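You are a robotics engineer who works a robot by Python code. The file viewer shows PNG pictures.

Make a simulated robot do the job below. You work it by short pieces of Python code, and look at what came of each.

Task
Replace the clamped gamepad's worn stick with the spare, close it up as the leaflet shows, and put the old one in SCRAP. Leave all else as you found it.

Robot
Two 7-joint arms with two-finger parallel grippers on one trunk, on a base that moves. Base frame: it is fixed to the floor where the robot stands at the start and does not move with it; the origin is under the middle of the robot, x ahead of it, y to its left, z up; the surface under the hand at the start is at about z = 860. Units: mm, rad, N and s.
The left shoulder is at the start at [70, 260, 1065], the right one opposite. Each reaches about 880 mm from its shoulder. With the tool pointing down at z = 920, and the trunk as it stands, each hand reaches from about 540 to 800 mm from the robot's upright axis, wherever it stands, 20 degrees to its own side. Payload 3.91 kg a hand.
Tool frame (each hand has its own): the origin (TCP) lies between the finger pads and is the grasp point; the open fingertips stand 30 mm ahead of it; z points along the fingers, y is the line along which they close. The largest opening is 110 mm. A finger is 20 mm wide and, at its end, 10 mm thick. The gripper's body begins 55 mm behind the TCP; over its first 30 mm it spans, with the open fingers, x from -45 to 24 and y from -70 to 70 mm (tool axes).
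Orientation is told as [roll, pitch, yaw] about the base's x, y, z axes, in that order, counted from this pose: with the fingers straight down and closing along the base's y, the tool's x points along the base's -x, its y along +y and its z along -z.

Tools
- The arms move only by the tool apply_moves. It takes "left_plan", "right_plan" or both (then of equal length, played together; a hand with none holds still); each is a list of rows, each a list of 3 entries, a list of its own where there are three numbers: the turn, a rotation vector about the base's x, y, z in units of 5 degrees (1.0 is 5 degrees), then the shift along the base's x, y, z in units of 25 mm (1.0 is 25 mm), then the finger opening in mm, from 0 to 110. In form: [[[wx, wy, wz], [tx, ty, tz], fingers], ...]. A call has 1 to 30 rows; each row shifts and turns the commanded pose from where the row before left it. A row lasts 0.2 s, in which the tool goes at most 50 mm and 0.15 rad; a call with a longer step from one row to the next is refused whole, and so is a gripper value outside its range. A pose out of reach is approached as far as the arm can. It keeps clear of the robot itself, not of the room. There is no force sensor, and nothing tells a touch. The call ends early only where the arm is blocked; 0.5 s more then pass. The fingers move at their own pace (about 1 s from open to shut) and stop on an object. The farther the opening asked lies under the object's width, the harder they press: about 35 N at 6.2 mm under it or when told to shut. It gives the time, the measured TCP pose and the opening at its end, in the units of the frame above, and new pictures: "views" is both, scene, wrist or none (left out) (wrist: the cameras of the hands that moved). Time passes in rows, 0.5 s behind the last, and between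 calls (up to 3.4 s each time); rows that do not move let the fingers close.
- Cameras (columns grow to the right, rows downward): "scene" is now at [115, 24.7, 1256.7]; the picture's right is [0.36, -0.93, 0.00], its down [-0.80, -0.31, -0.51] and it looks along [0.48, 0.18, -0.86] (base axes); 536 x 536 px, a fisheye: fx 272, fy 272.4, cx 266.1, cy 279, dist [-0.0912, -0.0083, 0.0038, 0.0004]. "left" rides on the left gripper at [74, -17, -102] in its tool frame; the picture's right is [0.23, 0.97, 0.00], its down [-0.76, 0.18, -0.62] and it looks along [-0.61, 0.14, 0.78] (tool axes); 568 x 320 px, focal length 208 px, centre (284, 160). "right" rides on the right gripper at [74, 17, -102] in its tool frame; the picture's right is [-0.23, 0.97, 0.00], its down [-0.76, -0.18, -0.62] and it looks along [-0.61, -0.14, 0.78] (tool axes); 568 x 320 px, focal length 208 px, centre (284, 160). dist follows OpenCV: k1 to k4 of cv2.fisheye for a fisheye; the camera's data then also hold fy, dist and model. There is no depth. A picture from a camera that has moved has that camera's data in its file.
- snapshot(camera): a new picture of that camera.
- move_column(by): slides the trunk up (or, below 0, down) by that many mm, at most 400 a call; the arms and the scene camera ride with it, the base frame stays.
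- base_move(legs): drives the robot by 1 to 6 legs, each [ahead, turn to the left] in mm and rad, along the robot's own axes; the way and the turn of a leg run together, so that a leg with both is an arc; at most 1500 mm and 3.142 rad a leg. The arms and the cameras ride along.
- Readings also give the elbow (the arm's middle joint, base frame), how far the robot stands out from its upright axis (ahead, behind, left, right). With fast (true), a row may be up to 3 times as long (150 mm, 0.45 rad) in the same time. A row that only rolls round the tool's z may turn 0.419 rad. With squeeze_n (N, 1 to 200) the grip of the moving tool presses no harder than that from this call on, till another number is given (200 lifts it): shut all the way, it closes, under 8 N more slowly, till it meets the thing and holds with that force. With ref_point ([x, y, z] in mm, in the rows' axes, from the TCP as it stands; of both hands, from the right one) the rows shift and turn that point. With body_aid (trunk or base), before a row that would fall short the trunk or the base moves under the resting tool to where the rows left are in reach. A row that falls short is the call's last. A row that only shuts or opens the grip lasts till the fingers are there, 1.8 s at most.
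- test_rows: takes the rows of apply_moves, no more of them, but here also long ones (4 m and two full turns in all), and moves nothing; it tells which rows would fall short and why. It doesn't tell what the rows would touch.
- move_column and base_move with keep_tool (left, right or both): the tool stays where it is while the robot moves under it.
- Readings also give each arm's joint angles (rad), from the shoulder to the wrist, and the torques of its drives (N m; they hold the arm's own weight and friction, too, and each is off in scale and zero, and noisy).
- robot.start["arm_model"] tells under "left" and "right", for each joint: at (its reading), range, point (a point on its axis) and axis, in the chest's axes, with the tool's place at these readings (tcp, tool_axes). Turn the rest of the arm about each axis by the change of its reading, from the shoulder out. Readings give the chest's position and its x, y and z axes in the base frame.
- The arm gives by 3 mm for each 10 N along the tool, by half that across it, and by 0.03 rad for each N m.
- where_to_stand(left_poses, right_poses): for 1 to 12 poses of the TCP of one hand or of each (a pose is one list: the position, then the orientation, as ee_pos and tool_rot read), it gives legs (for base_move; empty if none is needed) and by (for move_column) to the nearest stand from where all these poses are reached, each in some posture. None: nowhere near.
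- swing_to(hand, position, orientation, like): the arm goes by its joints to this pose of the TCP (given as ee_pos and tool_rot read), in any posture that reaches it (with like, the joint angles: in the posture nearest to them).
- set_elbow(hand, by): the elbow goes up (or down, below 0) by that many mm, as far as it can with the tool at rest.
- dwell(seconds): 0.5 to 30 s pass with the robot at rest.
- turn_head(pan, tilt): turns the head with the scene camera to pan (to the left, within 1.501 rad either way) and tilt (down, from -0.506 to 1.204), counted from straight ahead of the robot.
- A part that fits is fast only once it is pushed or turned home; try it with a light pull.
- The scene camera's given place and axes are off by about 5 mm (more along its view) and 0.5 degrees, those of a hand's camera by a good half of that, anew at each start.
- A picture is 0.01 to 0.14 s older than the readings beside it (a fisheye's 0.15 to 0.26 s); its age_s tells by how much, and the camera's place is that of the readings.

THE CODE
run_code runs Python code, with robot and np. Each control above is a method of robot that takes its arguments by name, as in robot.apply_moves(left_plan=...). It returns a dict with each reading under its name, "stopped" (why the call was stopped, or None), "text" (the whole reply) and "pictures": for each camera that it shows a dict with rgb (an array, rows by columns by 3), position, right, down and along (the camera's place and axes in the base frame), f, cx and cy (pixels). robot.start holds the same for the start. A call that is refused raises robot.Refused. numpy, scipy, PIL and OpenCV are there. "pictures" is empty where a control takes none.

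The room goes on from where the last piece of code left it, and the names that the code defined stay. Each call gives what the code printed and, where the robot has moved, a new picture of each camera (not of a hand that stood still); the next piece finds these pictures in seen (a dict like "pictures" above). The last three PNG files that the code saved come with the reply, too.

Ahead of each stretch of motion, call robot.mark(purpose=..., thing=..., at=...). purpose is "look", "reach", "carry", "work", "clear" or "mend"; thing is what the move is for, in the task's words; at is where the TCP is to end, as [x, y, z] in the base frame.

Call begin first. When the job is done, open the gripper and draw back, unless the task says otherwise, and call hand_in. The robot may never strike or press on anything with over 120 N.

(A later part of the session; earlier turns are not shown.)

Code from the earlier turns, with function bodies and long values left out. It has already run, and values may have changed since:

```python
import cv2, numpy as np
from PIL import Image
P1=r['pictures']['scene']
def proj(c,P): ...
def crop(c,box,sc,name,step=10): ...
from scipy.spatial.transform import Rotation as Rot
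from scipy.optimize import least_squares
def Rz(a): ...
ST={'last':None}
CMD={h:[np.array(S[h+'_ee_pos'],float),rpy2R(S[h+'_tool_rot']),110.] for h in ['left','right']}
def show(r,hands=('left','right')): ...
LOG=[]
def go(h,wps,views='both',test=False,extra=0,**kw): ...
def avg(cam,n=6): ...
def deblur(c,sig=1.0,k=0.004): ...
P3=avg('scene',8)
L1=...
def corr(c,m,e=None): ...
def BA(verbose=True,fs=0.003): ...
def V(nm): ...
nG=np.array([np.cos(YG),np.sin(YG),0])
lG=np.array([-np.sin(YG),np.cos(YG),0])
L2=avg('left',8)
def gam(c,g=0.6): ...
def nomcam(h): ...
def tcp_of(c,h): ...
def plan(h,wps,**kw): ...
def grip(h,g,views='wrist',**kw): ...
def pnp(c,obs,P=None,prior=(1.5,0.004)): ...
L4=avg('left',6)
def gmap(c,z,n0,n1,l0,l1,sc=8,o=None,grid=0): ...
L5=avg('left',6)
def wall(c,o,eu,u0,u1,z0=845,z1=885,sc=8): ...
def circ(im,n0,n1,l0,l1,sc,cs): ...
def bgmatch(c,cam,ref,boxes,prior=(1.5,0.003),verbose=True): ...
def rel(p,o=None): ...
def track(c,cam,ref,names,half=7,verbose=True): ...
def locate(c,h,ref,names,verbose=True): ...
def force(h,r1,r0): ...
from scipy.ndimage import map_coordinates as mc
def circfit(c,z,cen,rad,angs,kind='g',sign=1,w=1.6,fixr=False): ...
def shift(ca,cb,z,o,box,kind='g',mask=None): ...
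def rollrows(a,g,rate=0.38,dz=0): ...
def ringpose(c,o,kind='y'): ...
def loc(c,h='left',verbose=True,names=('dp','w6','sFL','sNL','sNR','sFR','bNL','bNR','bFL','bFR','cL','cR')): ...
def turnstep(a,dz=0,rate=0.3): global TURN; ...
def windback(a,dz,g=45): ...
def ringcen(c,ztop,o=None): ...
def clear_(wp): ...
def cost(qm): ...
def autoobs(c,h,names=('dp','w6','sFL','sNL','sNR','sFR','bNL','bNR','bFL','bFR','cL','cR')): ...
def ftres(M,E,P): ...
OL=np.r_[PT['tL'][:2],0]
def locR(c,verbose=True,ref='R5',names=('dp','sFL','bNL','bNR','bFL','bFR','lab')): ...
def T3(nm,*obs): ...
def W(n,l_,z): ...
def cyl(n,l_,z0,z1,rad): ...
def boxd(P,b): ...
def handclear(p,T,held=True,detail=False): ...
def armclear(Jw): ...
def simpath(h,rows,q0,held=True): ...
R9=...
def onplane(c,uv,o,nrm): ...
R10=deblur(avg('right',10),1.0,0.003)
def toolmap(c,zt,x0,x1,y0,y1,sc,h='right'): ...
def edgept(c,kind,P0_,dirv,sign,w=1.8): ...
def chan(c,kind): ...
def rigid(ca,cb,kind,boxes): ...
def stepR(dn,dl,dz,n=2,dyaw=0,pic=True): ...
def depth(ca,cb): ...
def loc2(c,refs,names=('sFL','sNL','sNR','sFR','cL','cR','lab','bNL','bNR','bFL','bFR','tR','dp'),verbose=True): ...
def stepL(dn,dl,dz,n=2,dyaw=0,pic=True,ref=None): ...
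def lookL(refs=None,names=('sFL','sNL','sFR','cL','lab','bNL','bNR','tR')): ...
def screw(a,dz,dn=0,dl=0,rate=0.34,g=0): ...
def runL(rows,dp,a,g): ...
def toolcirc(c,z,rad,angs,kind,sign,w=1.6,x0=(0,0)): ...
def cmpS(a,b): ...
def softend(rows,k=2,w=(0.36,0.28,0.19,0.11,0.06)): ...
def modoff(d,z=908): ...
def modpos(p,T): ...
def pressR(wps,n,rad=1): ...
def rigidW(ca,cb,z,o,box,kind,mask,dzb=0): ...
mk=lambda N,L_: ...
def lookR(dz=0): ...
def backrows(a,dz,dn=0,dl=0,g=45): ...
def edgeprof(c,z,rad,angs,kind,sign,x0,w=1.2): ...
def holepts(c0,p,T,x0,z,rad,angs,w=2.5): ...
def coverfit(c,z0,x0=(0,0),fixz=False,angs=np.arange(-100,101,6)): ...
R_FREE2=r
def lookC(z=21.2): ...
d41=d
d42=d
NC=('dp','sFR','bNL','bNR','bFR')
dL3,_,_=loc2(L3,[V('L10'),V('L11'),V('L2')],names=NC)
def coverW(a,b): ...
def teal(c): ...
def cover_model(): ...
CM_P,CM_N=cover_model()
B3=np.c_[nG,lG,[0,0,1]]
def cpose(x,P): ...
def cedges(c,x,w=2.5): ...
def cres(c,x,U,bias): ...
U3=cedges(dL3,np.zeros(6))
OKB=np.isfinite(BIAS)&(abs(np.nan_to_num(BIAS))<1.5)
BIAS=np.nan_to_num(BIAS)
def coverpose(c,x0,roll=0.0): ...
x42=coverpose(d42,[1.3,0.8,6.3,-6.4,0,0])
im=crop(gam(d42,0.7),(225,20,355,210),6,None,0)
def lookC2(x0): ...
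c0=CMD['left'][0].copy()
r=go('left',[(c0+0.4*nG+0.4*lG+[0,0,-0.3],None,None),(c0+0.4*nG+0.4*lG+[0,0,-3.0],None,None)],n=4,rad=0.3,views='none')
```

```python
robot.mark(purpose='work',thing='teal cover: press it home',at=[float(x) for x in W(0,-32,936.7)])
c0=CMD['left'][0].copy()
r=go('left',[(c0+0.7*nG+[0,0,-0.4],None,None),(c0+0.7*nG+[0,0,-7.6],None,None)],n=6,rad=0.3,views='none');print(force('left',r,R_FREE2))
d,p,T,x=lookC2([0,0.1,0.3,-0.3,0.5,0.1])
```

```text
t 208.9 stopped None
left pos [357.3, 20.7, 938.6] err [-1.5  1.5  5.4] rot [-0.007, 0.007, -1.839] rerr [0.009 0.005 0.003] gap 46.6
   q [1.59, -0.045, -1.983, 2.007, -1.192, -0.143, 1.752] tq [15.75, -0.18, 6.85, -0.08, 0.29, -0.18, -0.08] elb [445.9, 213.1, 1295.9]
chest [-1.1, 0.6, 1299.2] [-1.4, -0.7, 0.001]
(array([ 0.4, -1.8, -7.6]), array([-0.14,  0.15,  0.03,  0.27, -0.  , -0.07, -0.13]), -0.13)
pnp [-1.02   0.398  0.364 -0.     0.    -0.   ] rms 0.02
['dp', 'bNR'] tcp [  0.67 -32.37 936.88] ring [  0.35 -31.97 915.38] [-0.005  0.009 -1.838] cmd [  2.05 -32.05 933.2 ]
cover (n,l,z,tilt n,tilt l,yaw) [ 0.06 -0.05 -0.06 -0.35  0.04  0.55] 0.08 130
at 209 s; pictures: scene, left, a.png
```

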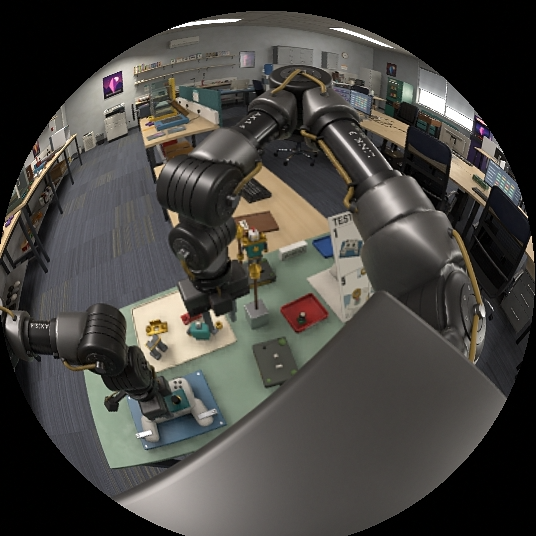

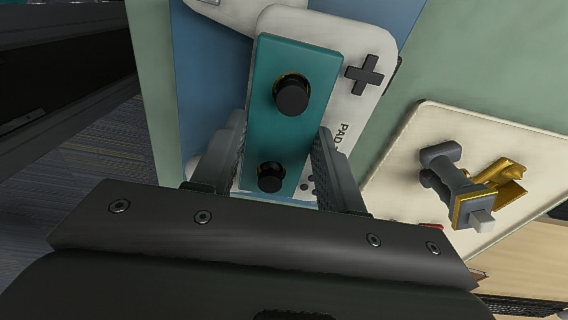

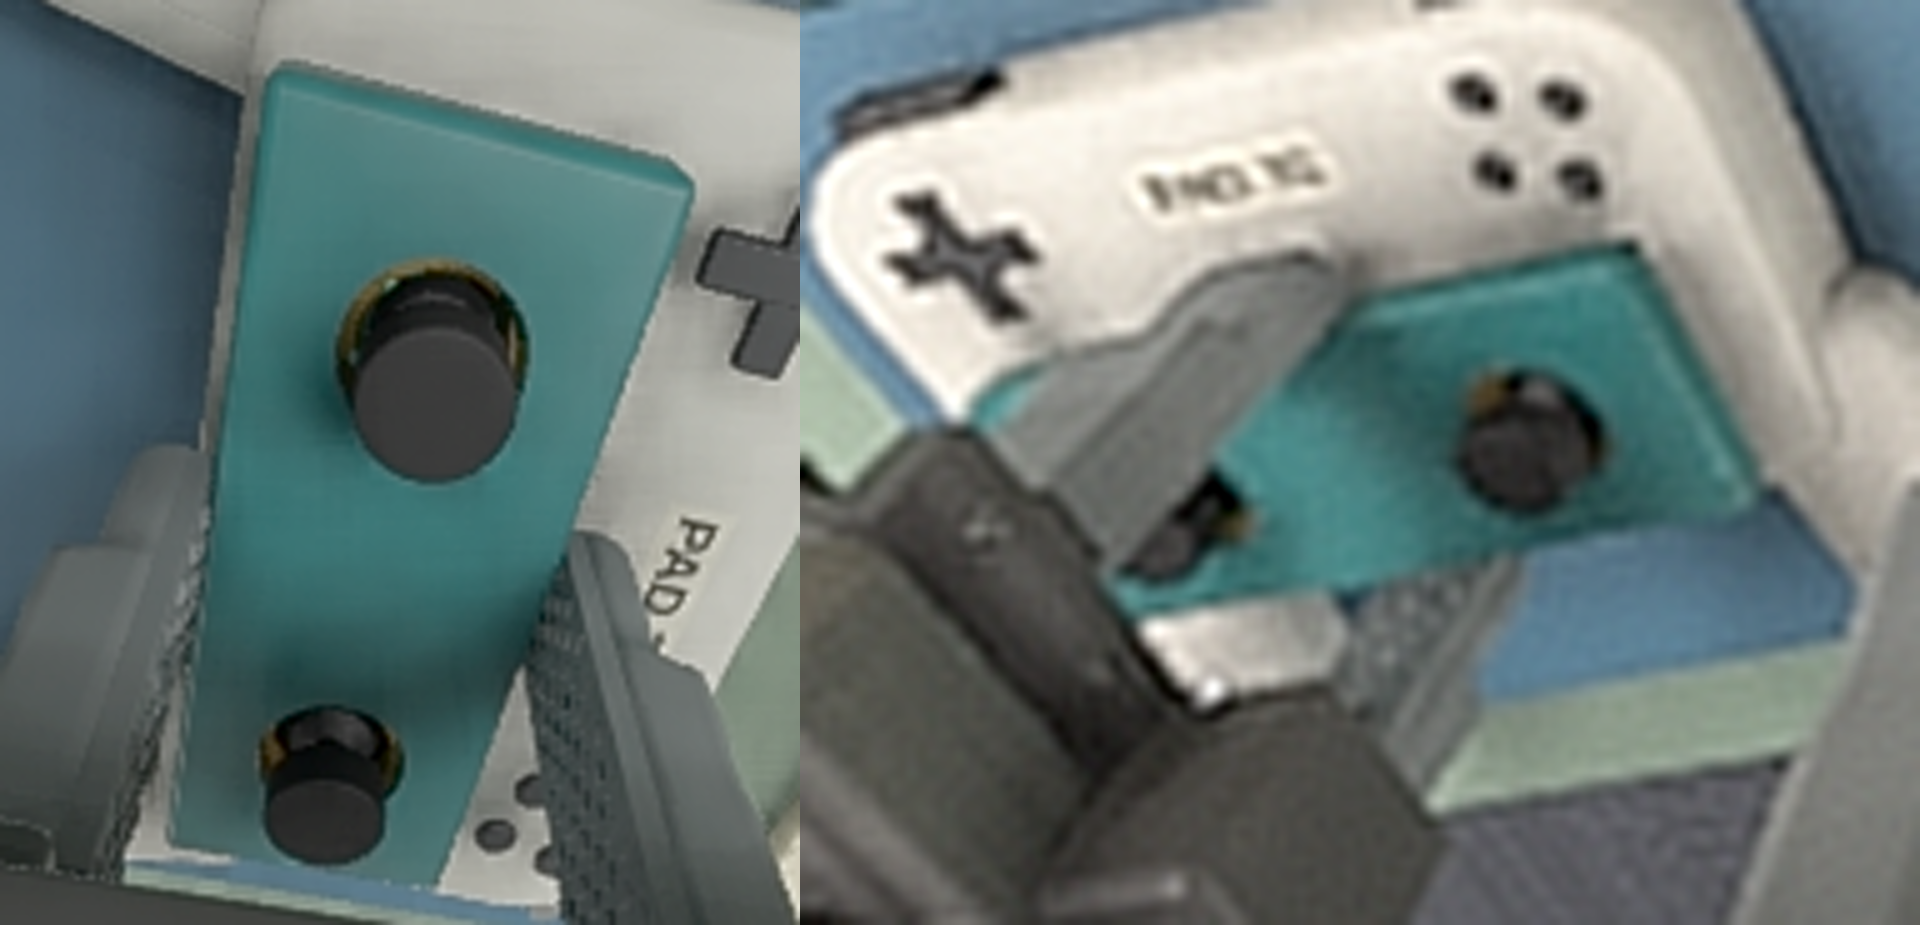

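```python
c0=CMD['left'][0].copy()
r=go('left',[(c0+[0,0,-3.9],Rz(-0.005)@CMD['left'][1],None)],n=3,views='none');print(force('left',r,R_FREE2))
d,p,T,x=lookC2([0,0.,0.,-0.2,0.1,0.3])
```

```text
t 209.7 stopped None
left pos [357.3, 20.8, 938.4] err [-1.5  1.6  9.1] rot [-0.007, 0.006, -1.839] rerr [0.008 0.005 0.008] gap 46.1
   q [1.588, -0.044, -1.983, 2.005, -1.19, -0.145, 1.747] tq [11.77, -0.1, 4.85, 0.07, 0.57, 0.02, -0.04] elb [443.7, 214.3, 1293.7]
chest [-2.4, -0.6, 1300.0] [-1.4, -0.7, 0.001]
(array([ -0.9,  -2.6, -18. ]), array([-0.58,  0.74,  0.2 ,  0.28,  0.  , -0.07, -0.09]), -0.09)
pnp [-0.475 -0.326  0.555 -0.     0.     0.   ] rms 0.02
['dp', 'bNR'] tcp [  0.67 -32.22 936.77] ring [  0.36 -31.84 915.27] [-0.005  0.008 -1.839] cmd [  2.05 -32.05 929.3 ]
cover (n,l,z,tilt n,tilt l,yaw) [ 0.06  0.03 -0.14 -0.12 -0.06  0.49] 0.08 131
at 210 s; pictures: scene, a.png
```

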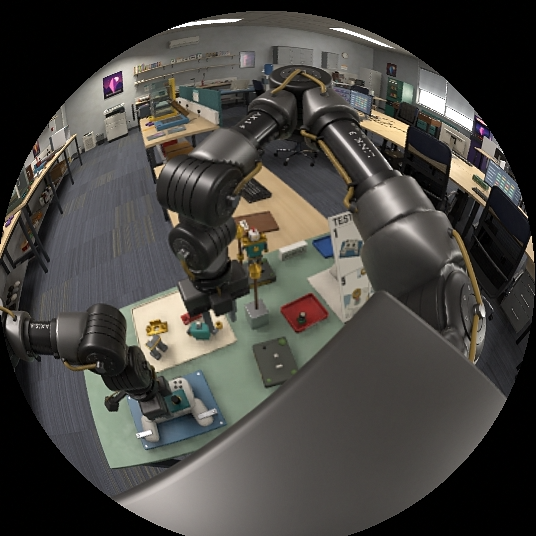

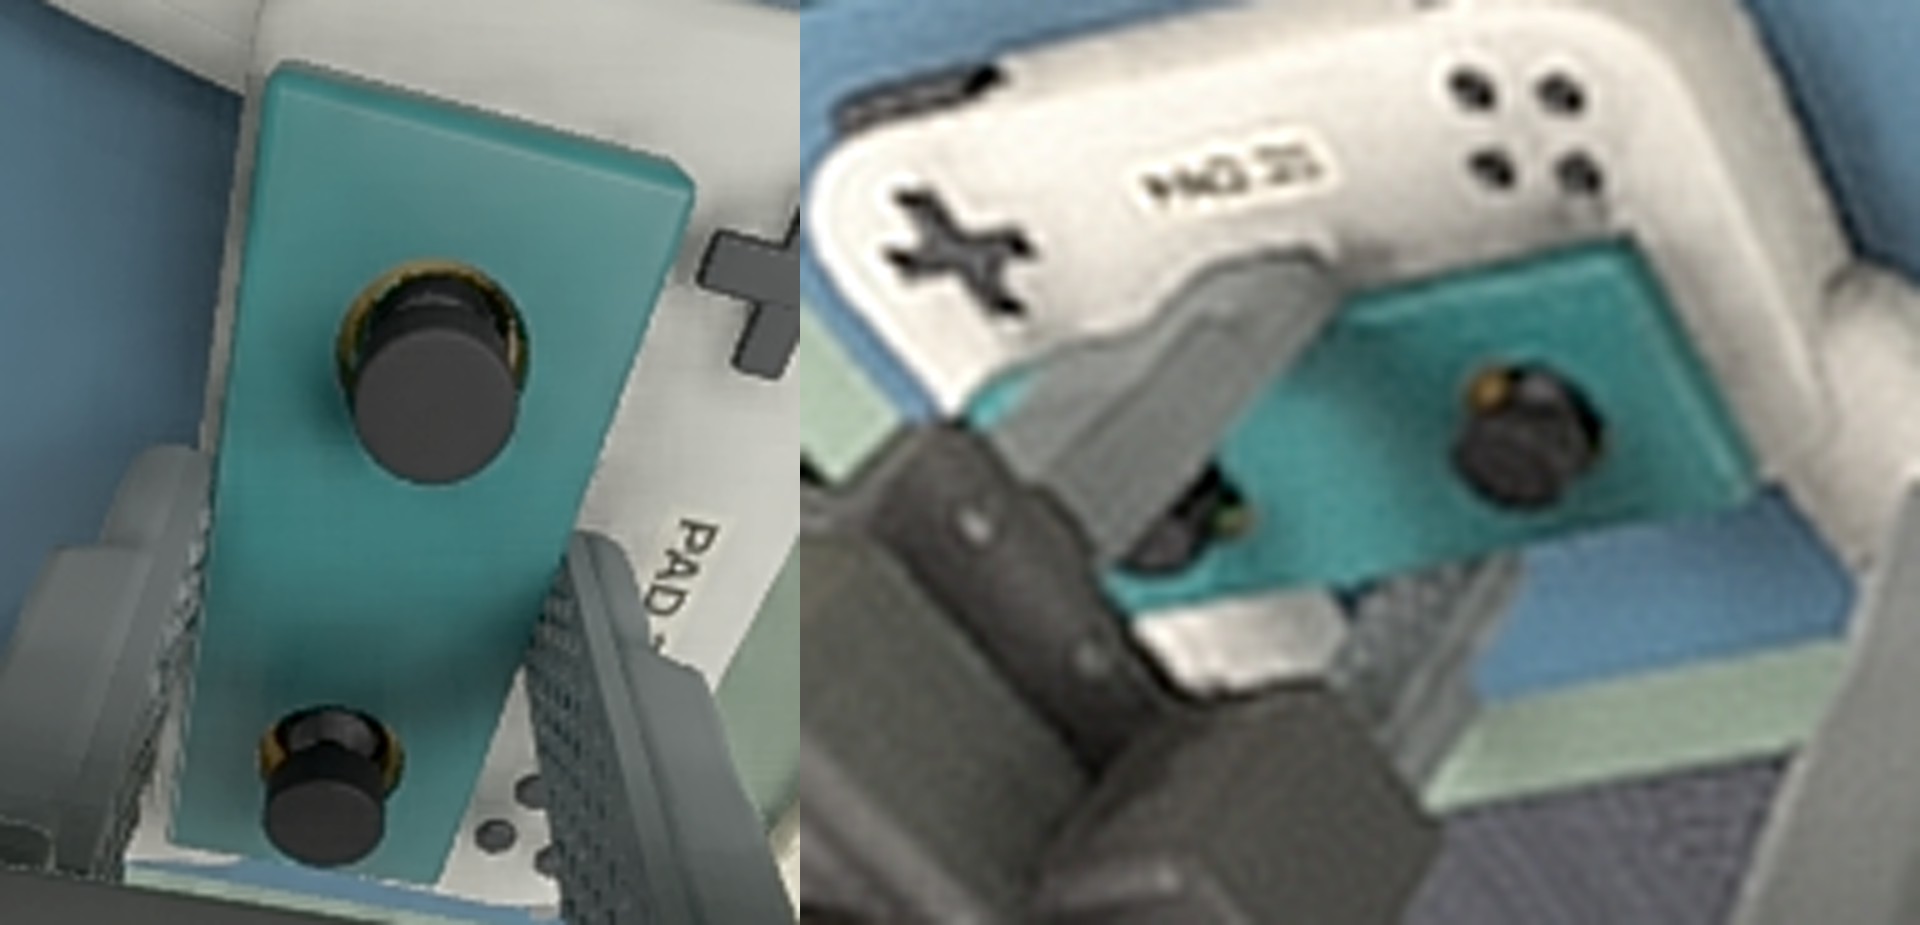

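```python
robot.mark(purpose='work',thing='teal cover: light pull to check it',at=[float(x) for x in W(0,-32,938.5)])
c0=CMD['left'][0].copy()
r=go('left',[(c0+[0,0,9.3],None,None)],n=5,views='none');print(force('left',r,R_FREE2))
d,p,T,x=lookC2([0,0.,0.5,-0.2,0.1,0.3])
```

```text
t 211.0 stopped None
left pos [357.3, 20.8, 938.4] err [-1.5  1.6 -0.2] rot [-0.006, 0.004, -1.84] rerr [0.005 0.005 0.007] gap 46.1
   q [1.588, -0.042, -1.979, 2.014, -1.194, -0.147, 1.754] tq [20.09, 0.73, 8.49, 1.44, -0.67, 0.17, 0.05] elb [443.7, 214.3, 1293.7]
chest [1.6, -1.9, 1299.1] [-1.4, -0.7, 0.001]
(array([-1.3,  2.1,  7.3]), array([ 0.15, -0.06, -0.15,  0.77,  0.  , -0.19, -0.  ]), 0.0)
pnp [-0.537 -0.253  0.505 -0.     0.     0.   ] rms 0.03
['dp', 'bNR'] tcp [  0.67 -32.17 936.81] ring [  0.33 -31.82 915.31] [-0.006  0.007 -1.839] cmd [  2.05 -32.05 938.6 ]
cover (n,l,z,tilt n,tilt l,yaw) [ 0.05  0.03 -0.13 -0.1   0.06  0.51] 0.08 132
at 211 s; pictures: scene, a.png
```

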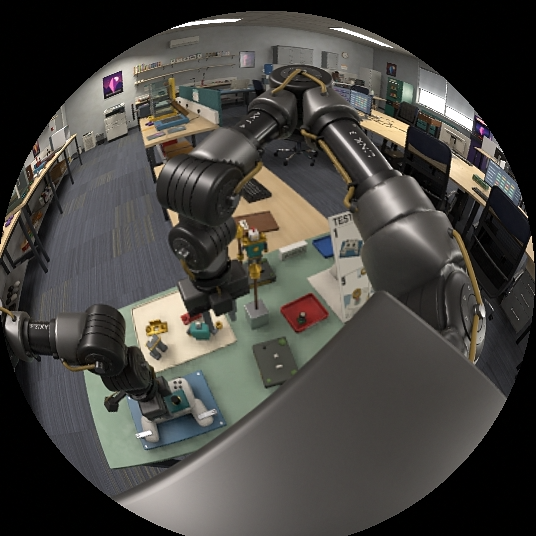

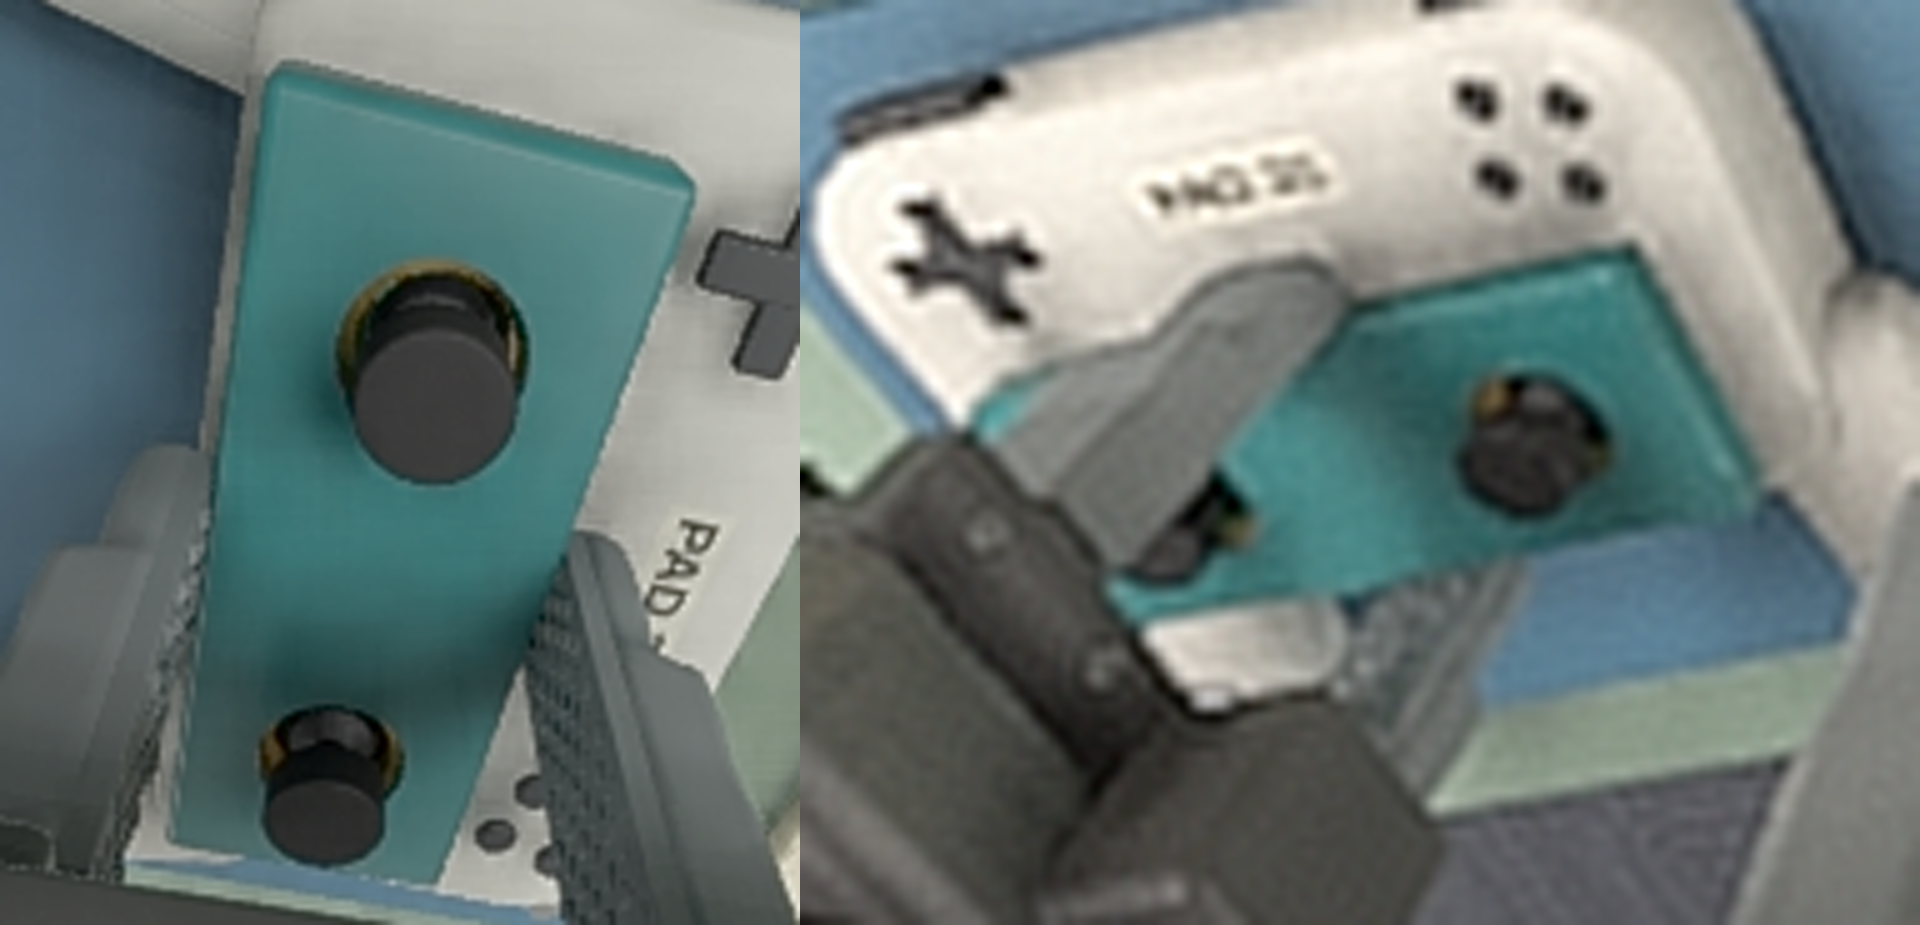

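```python
robot.mark(purpose='clear',thing='teal cover: let go and draw back',at=[float(x) for x in W(10,70,1060)])
rows0=[[[0,0,0],[0,0,-1.7/25],0],[[0,0,0],[0,0,0],62]]
CMD['left'][0]=CMD['left'][0]+[0,0,-1.7];CMD['left'][2]=62
c0=CMD['left'][0].copy()
rows,end,path=plan('left',[(c0+[0,0,58],None,62),(W(10,70,1060),None,62)],rad=22,v=32)
print([rel(x_).round().tolist() for x_ in path],robot.test_rows(left_plan=rows0+rows)['text'])
r=robot.apply_moves(left_plan=rows0+rows,views='both');CMD['left']=end;LOG.append(r);ST['last']=r;show(r)
LF=avg('left',12);RF=avg('right',12);SF=avg('scene',6)
d,p,T=loc2(LF,[V('L10'),V('L1'),V('L2')],names=('dp','sFL','sFR','sNL','bNL','bNR','bFL','bFR','cL'))
print('cover',coverpose(d,np.zeros(6)))
crop(gam(LF,0.7),(170,40,400,210),5,'a.png',0)
crop(gam(deblur(RF,1.0,0.002),0.8),(0,0,568,200),3,'b.png',0)
Image.fromarray(np.hstack([crop(x_,(70,200,390,480),3,None,0) for x_ in (P3,SF)])).save('c.png')
```

```text
[[2.0, -32.0, 946.0], [2.0, -32.0, 971.0], [3.0, -25.0, 995.0], [4.0, -5.0, 1012.0], [6.0, 18.0, 1027.0], [8.0, 41.0, 1042.0], [9.0, 62.0, 1055.0], [10.0, 70.0, 1060.0]] every row is in reach
t 213.5 stopped None
left pos [393.6, 117.6, 1061.1] err [-0.2  2.2  1.1] rot [-0.008, 0.0, -1.843] rerr [0.002 0.008 0.004] gap 62.3
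   q [1.878, 0.29, -1.861, 2.239, -1.232, 0.117, 1.651] tq [18.49, 0.24, 7.68, -1.3, -0.35, 0.15, 0.03] elb [426.5, 343.0, 1402.7]
right pos [370.9, -188.6, 1078.7] err [-1.7 -3.7 -1.3] rot [-0.001, 0.002, 2.891] rerr [ 0.    -0.002  0.005] gap 36.2
   q [2.014, 0.464, -1.979, 2.429, -1.148, 0.11, 0.59] tq [17.0, -1.07, 5.04, -1.25, -0.12, 0.09, 0.13] elb [392.6, -404.5, 1435.8]
chest [1.0, -0.4, 1298.0] [-1.4, -0.7, 0.001]
pnp [-0.916 -0.659 -1.213 -0.     0.001 -0.001] rms 0.22
['dp', 'sFL', 'sFR', 'bNL', 'bNR', 'bFL', 'bFR'] tcp [  10.03   71.11 1060.51] ring [   9.72   71.28 1039.01] [-0.005 -0.002 -1.846] cmd [  10.   70. 1060.]
cover (array([ 0.21, -2.94, -4.25, -0.28,  0.09,  0.42]), 0.22, 110)
at 214 s; pictures: scene, left, a.png, b.png, c.png
```

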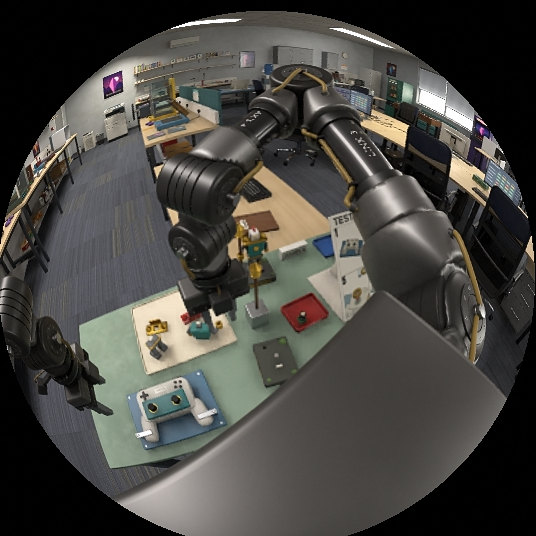

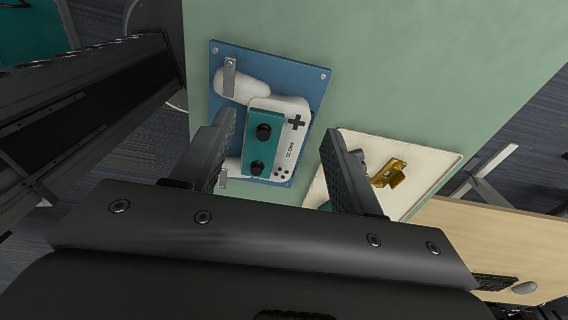

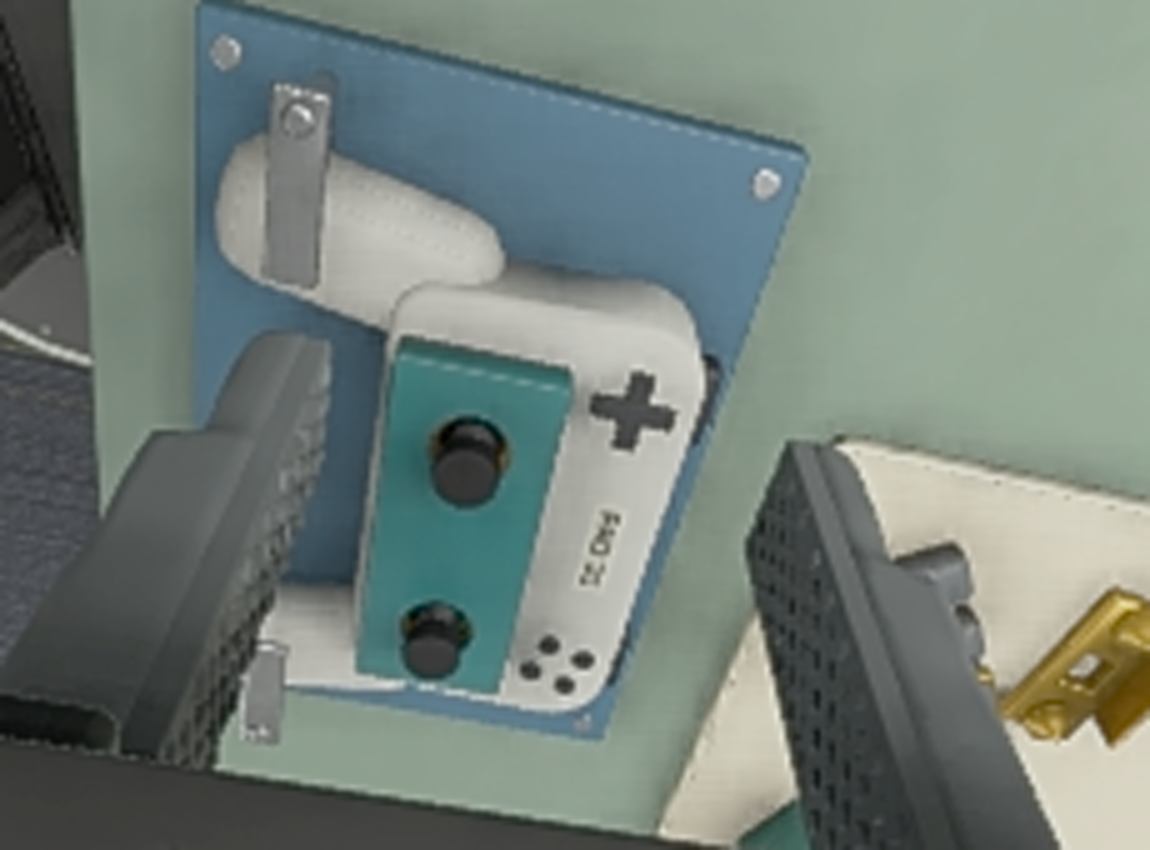

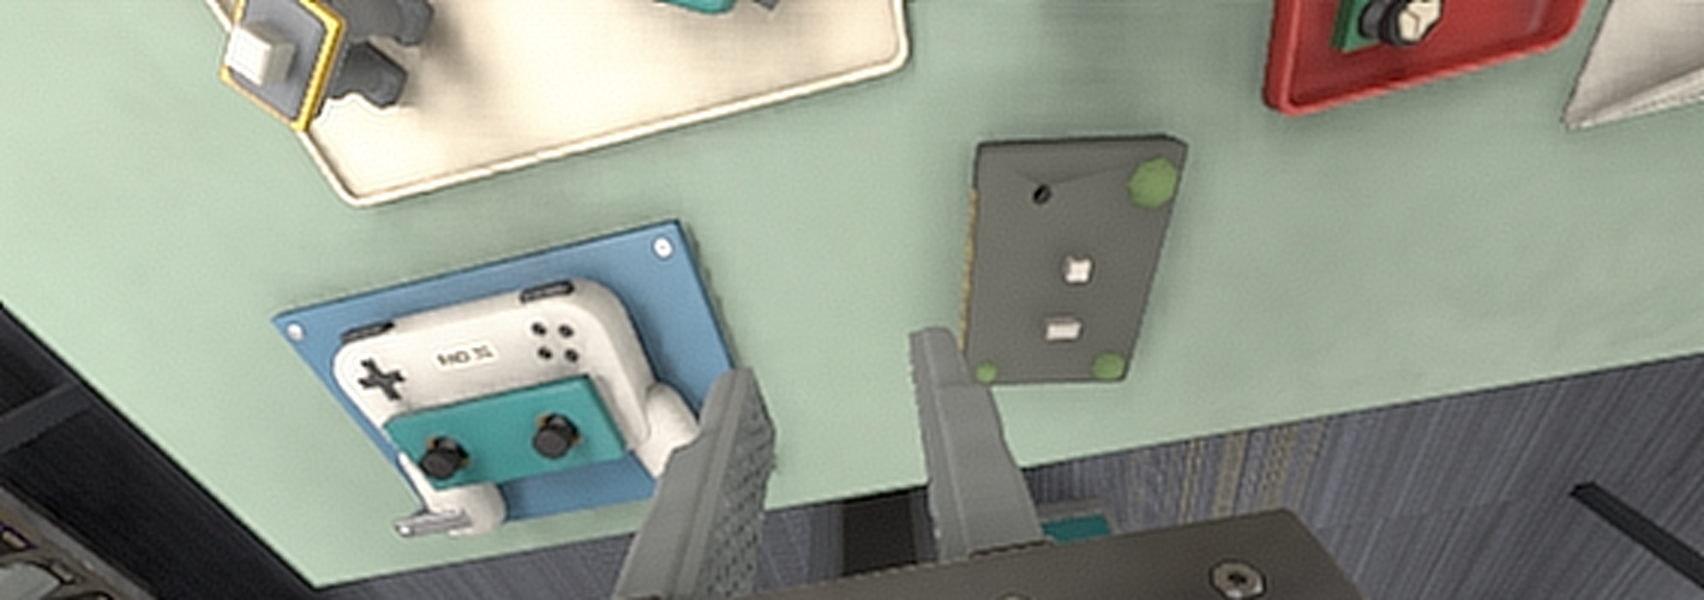

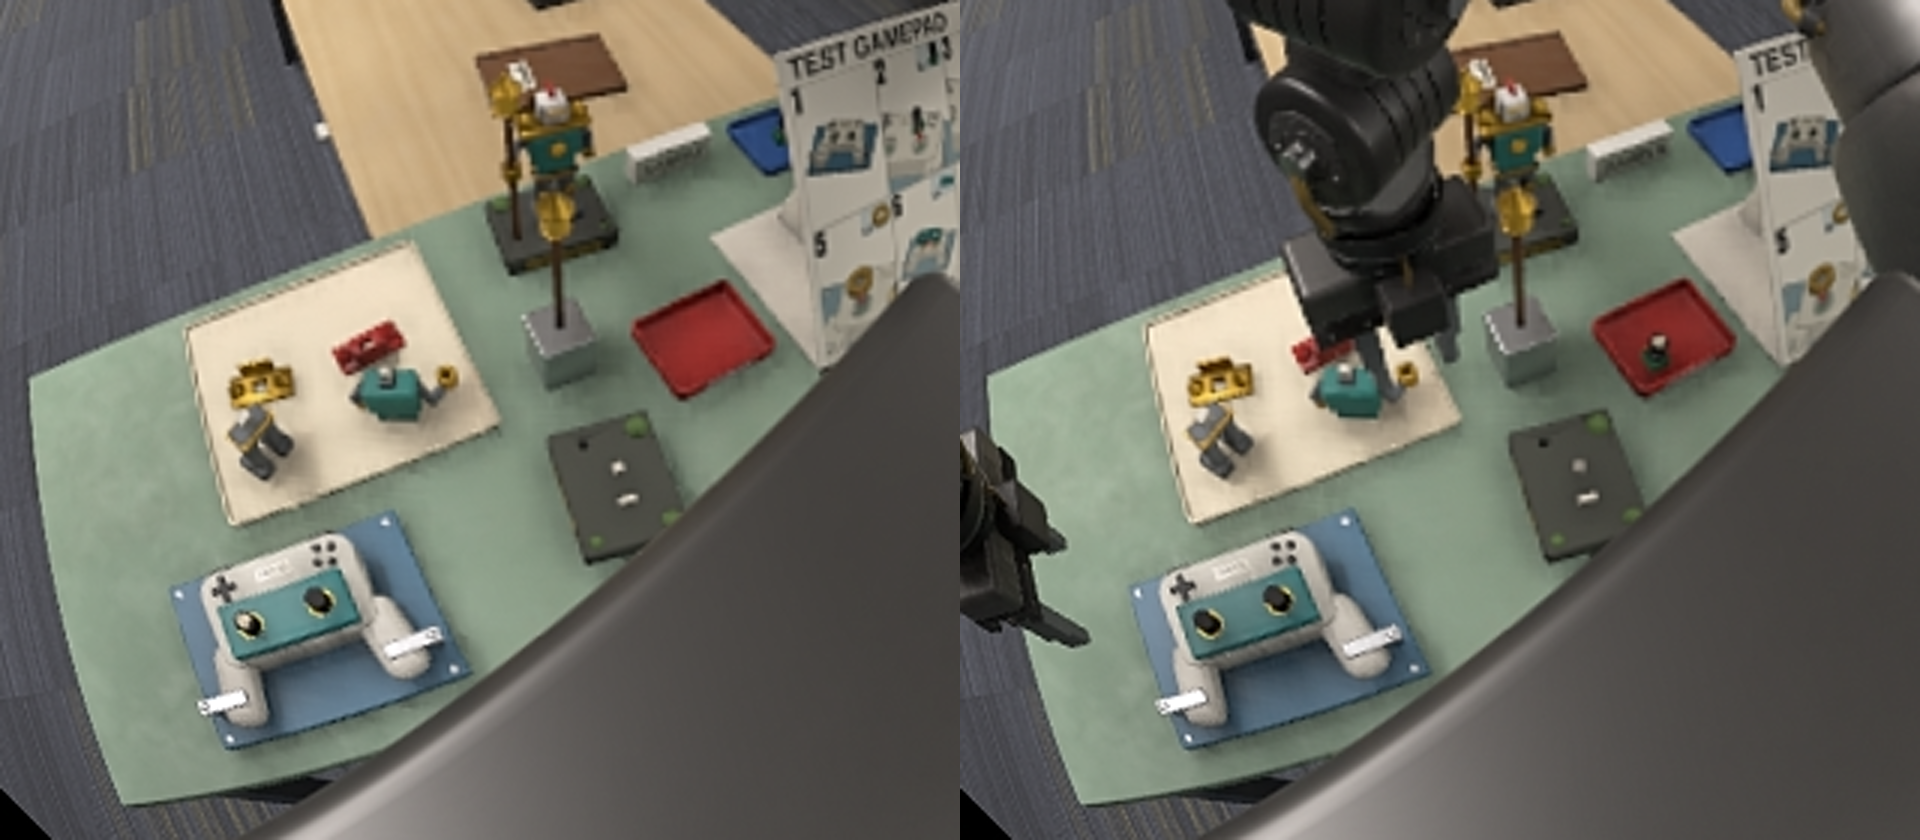

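```python
dL1,_,_=loc2(L1,[V('L1')],names=('dp','sFL','sFR','sNL','bNL','bNR','bFL','bFR','cL'))
Image.fromarray(np.vstack([gmap(gam(x_,0.7),915.6,-35,55,-105,45,7,OL,10) for x_ in (dL1,d)])).save('a.png')
print(coverW(dL1,d))
Image.fromarray(np.vstack([crop(x_,(0,0,568,220),2,None,0) for x_ in (gam(R9,0.8),gam(R10,0.8))])).save('b.png')
crop(P1,(240,200,400,360),7,'c.png',0)
```

```text
pnp [ 1.187 -0.437  0.057 -0.    -0.001  0.001] rms 0.01
['dp', 'sFL', 'sFR', 'bNL', 'bNR', 'bFL', 'bFR', 'cL'] tcp [  13.62   28.07 1088.5 ] ring [  13.47   28.33 1067.  ] [ 0.003  0.003 -1.833] cmd [  10.   70. 1060.]
{'end': array([0.01, 1.25]), 'far': array([-0.4 , -2.33]), 'holeL': array([-0.51, -0.97])}
at 214 s; pictures: a.png, b.png, c.png
```

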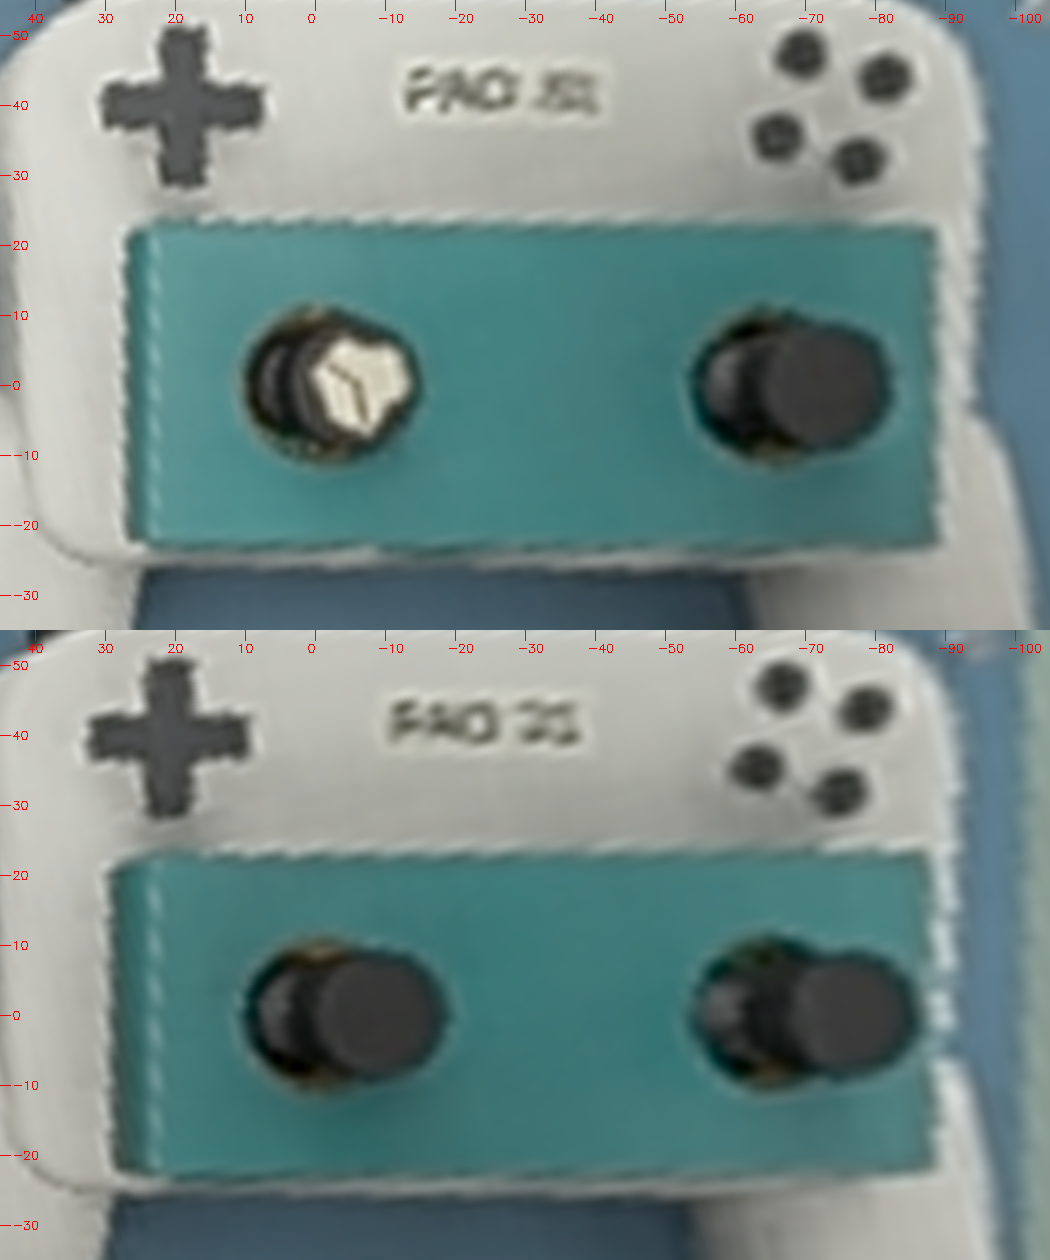

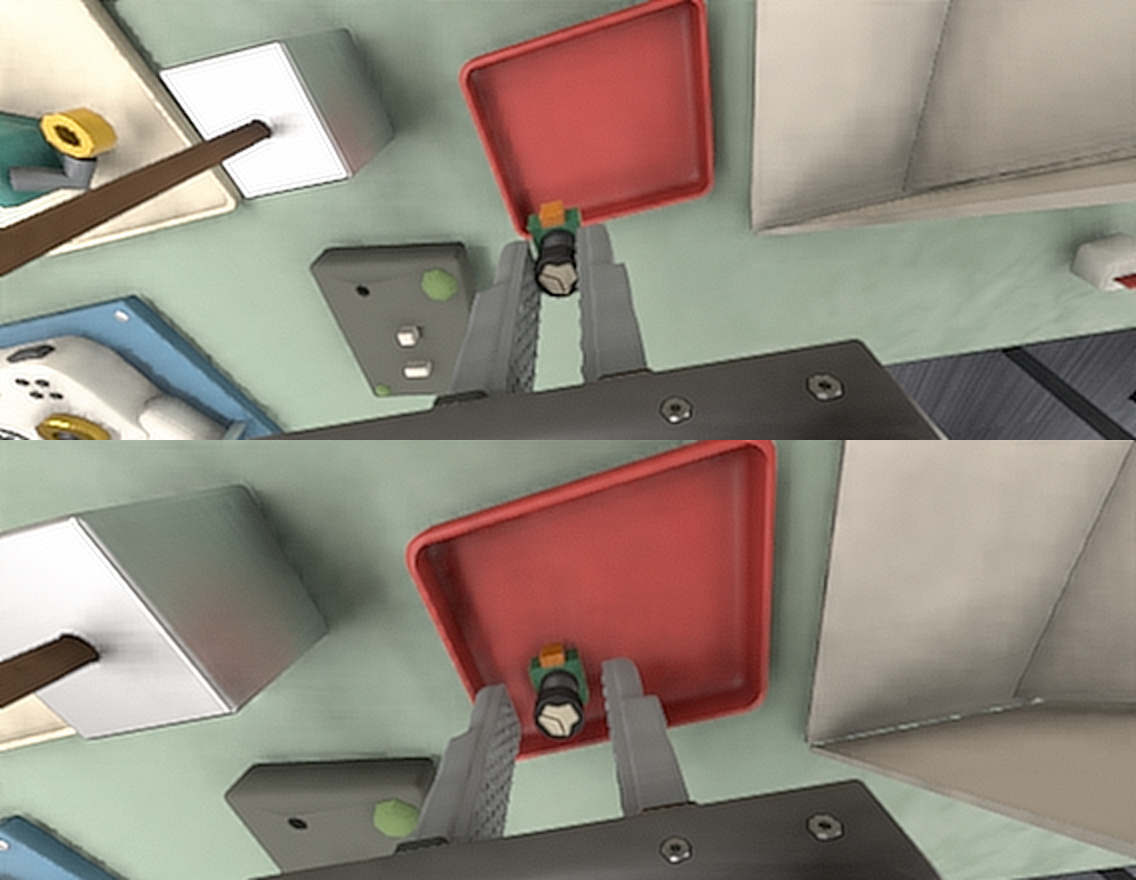

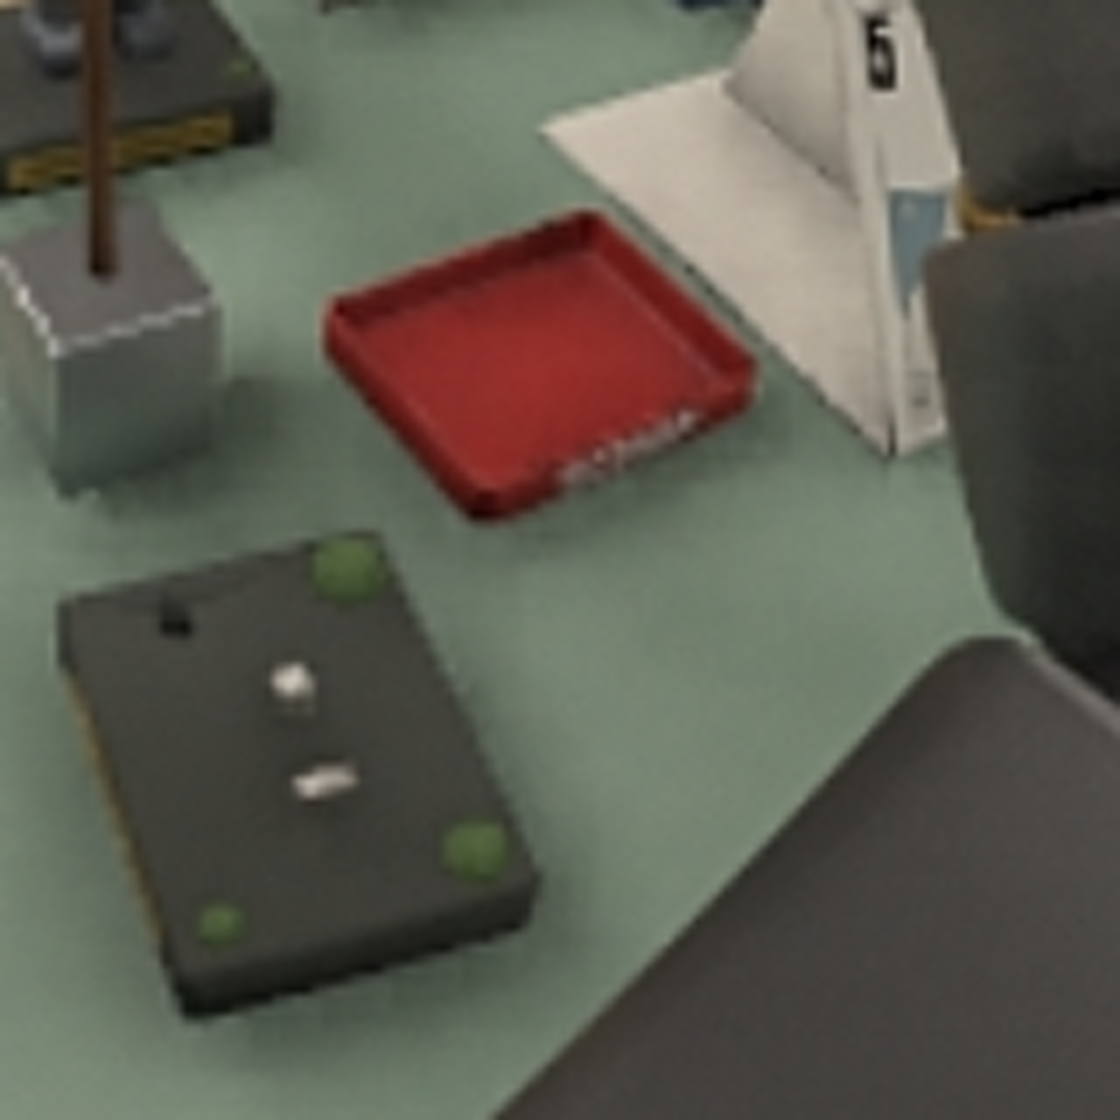

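Request:
hand_in()

```text
Handed in.
```

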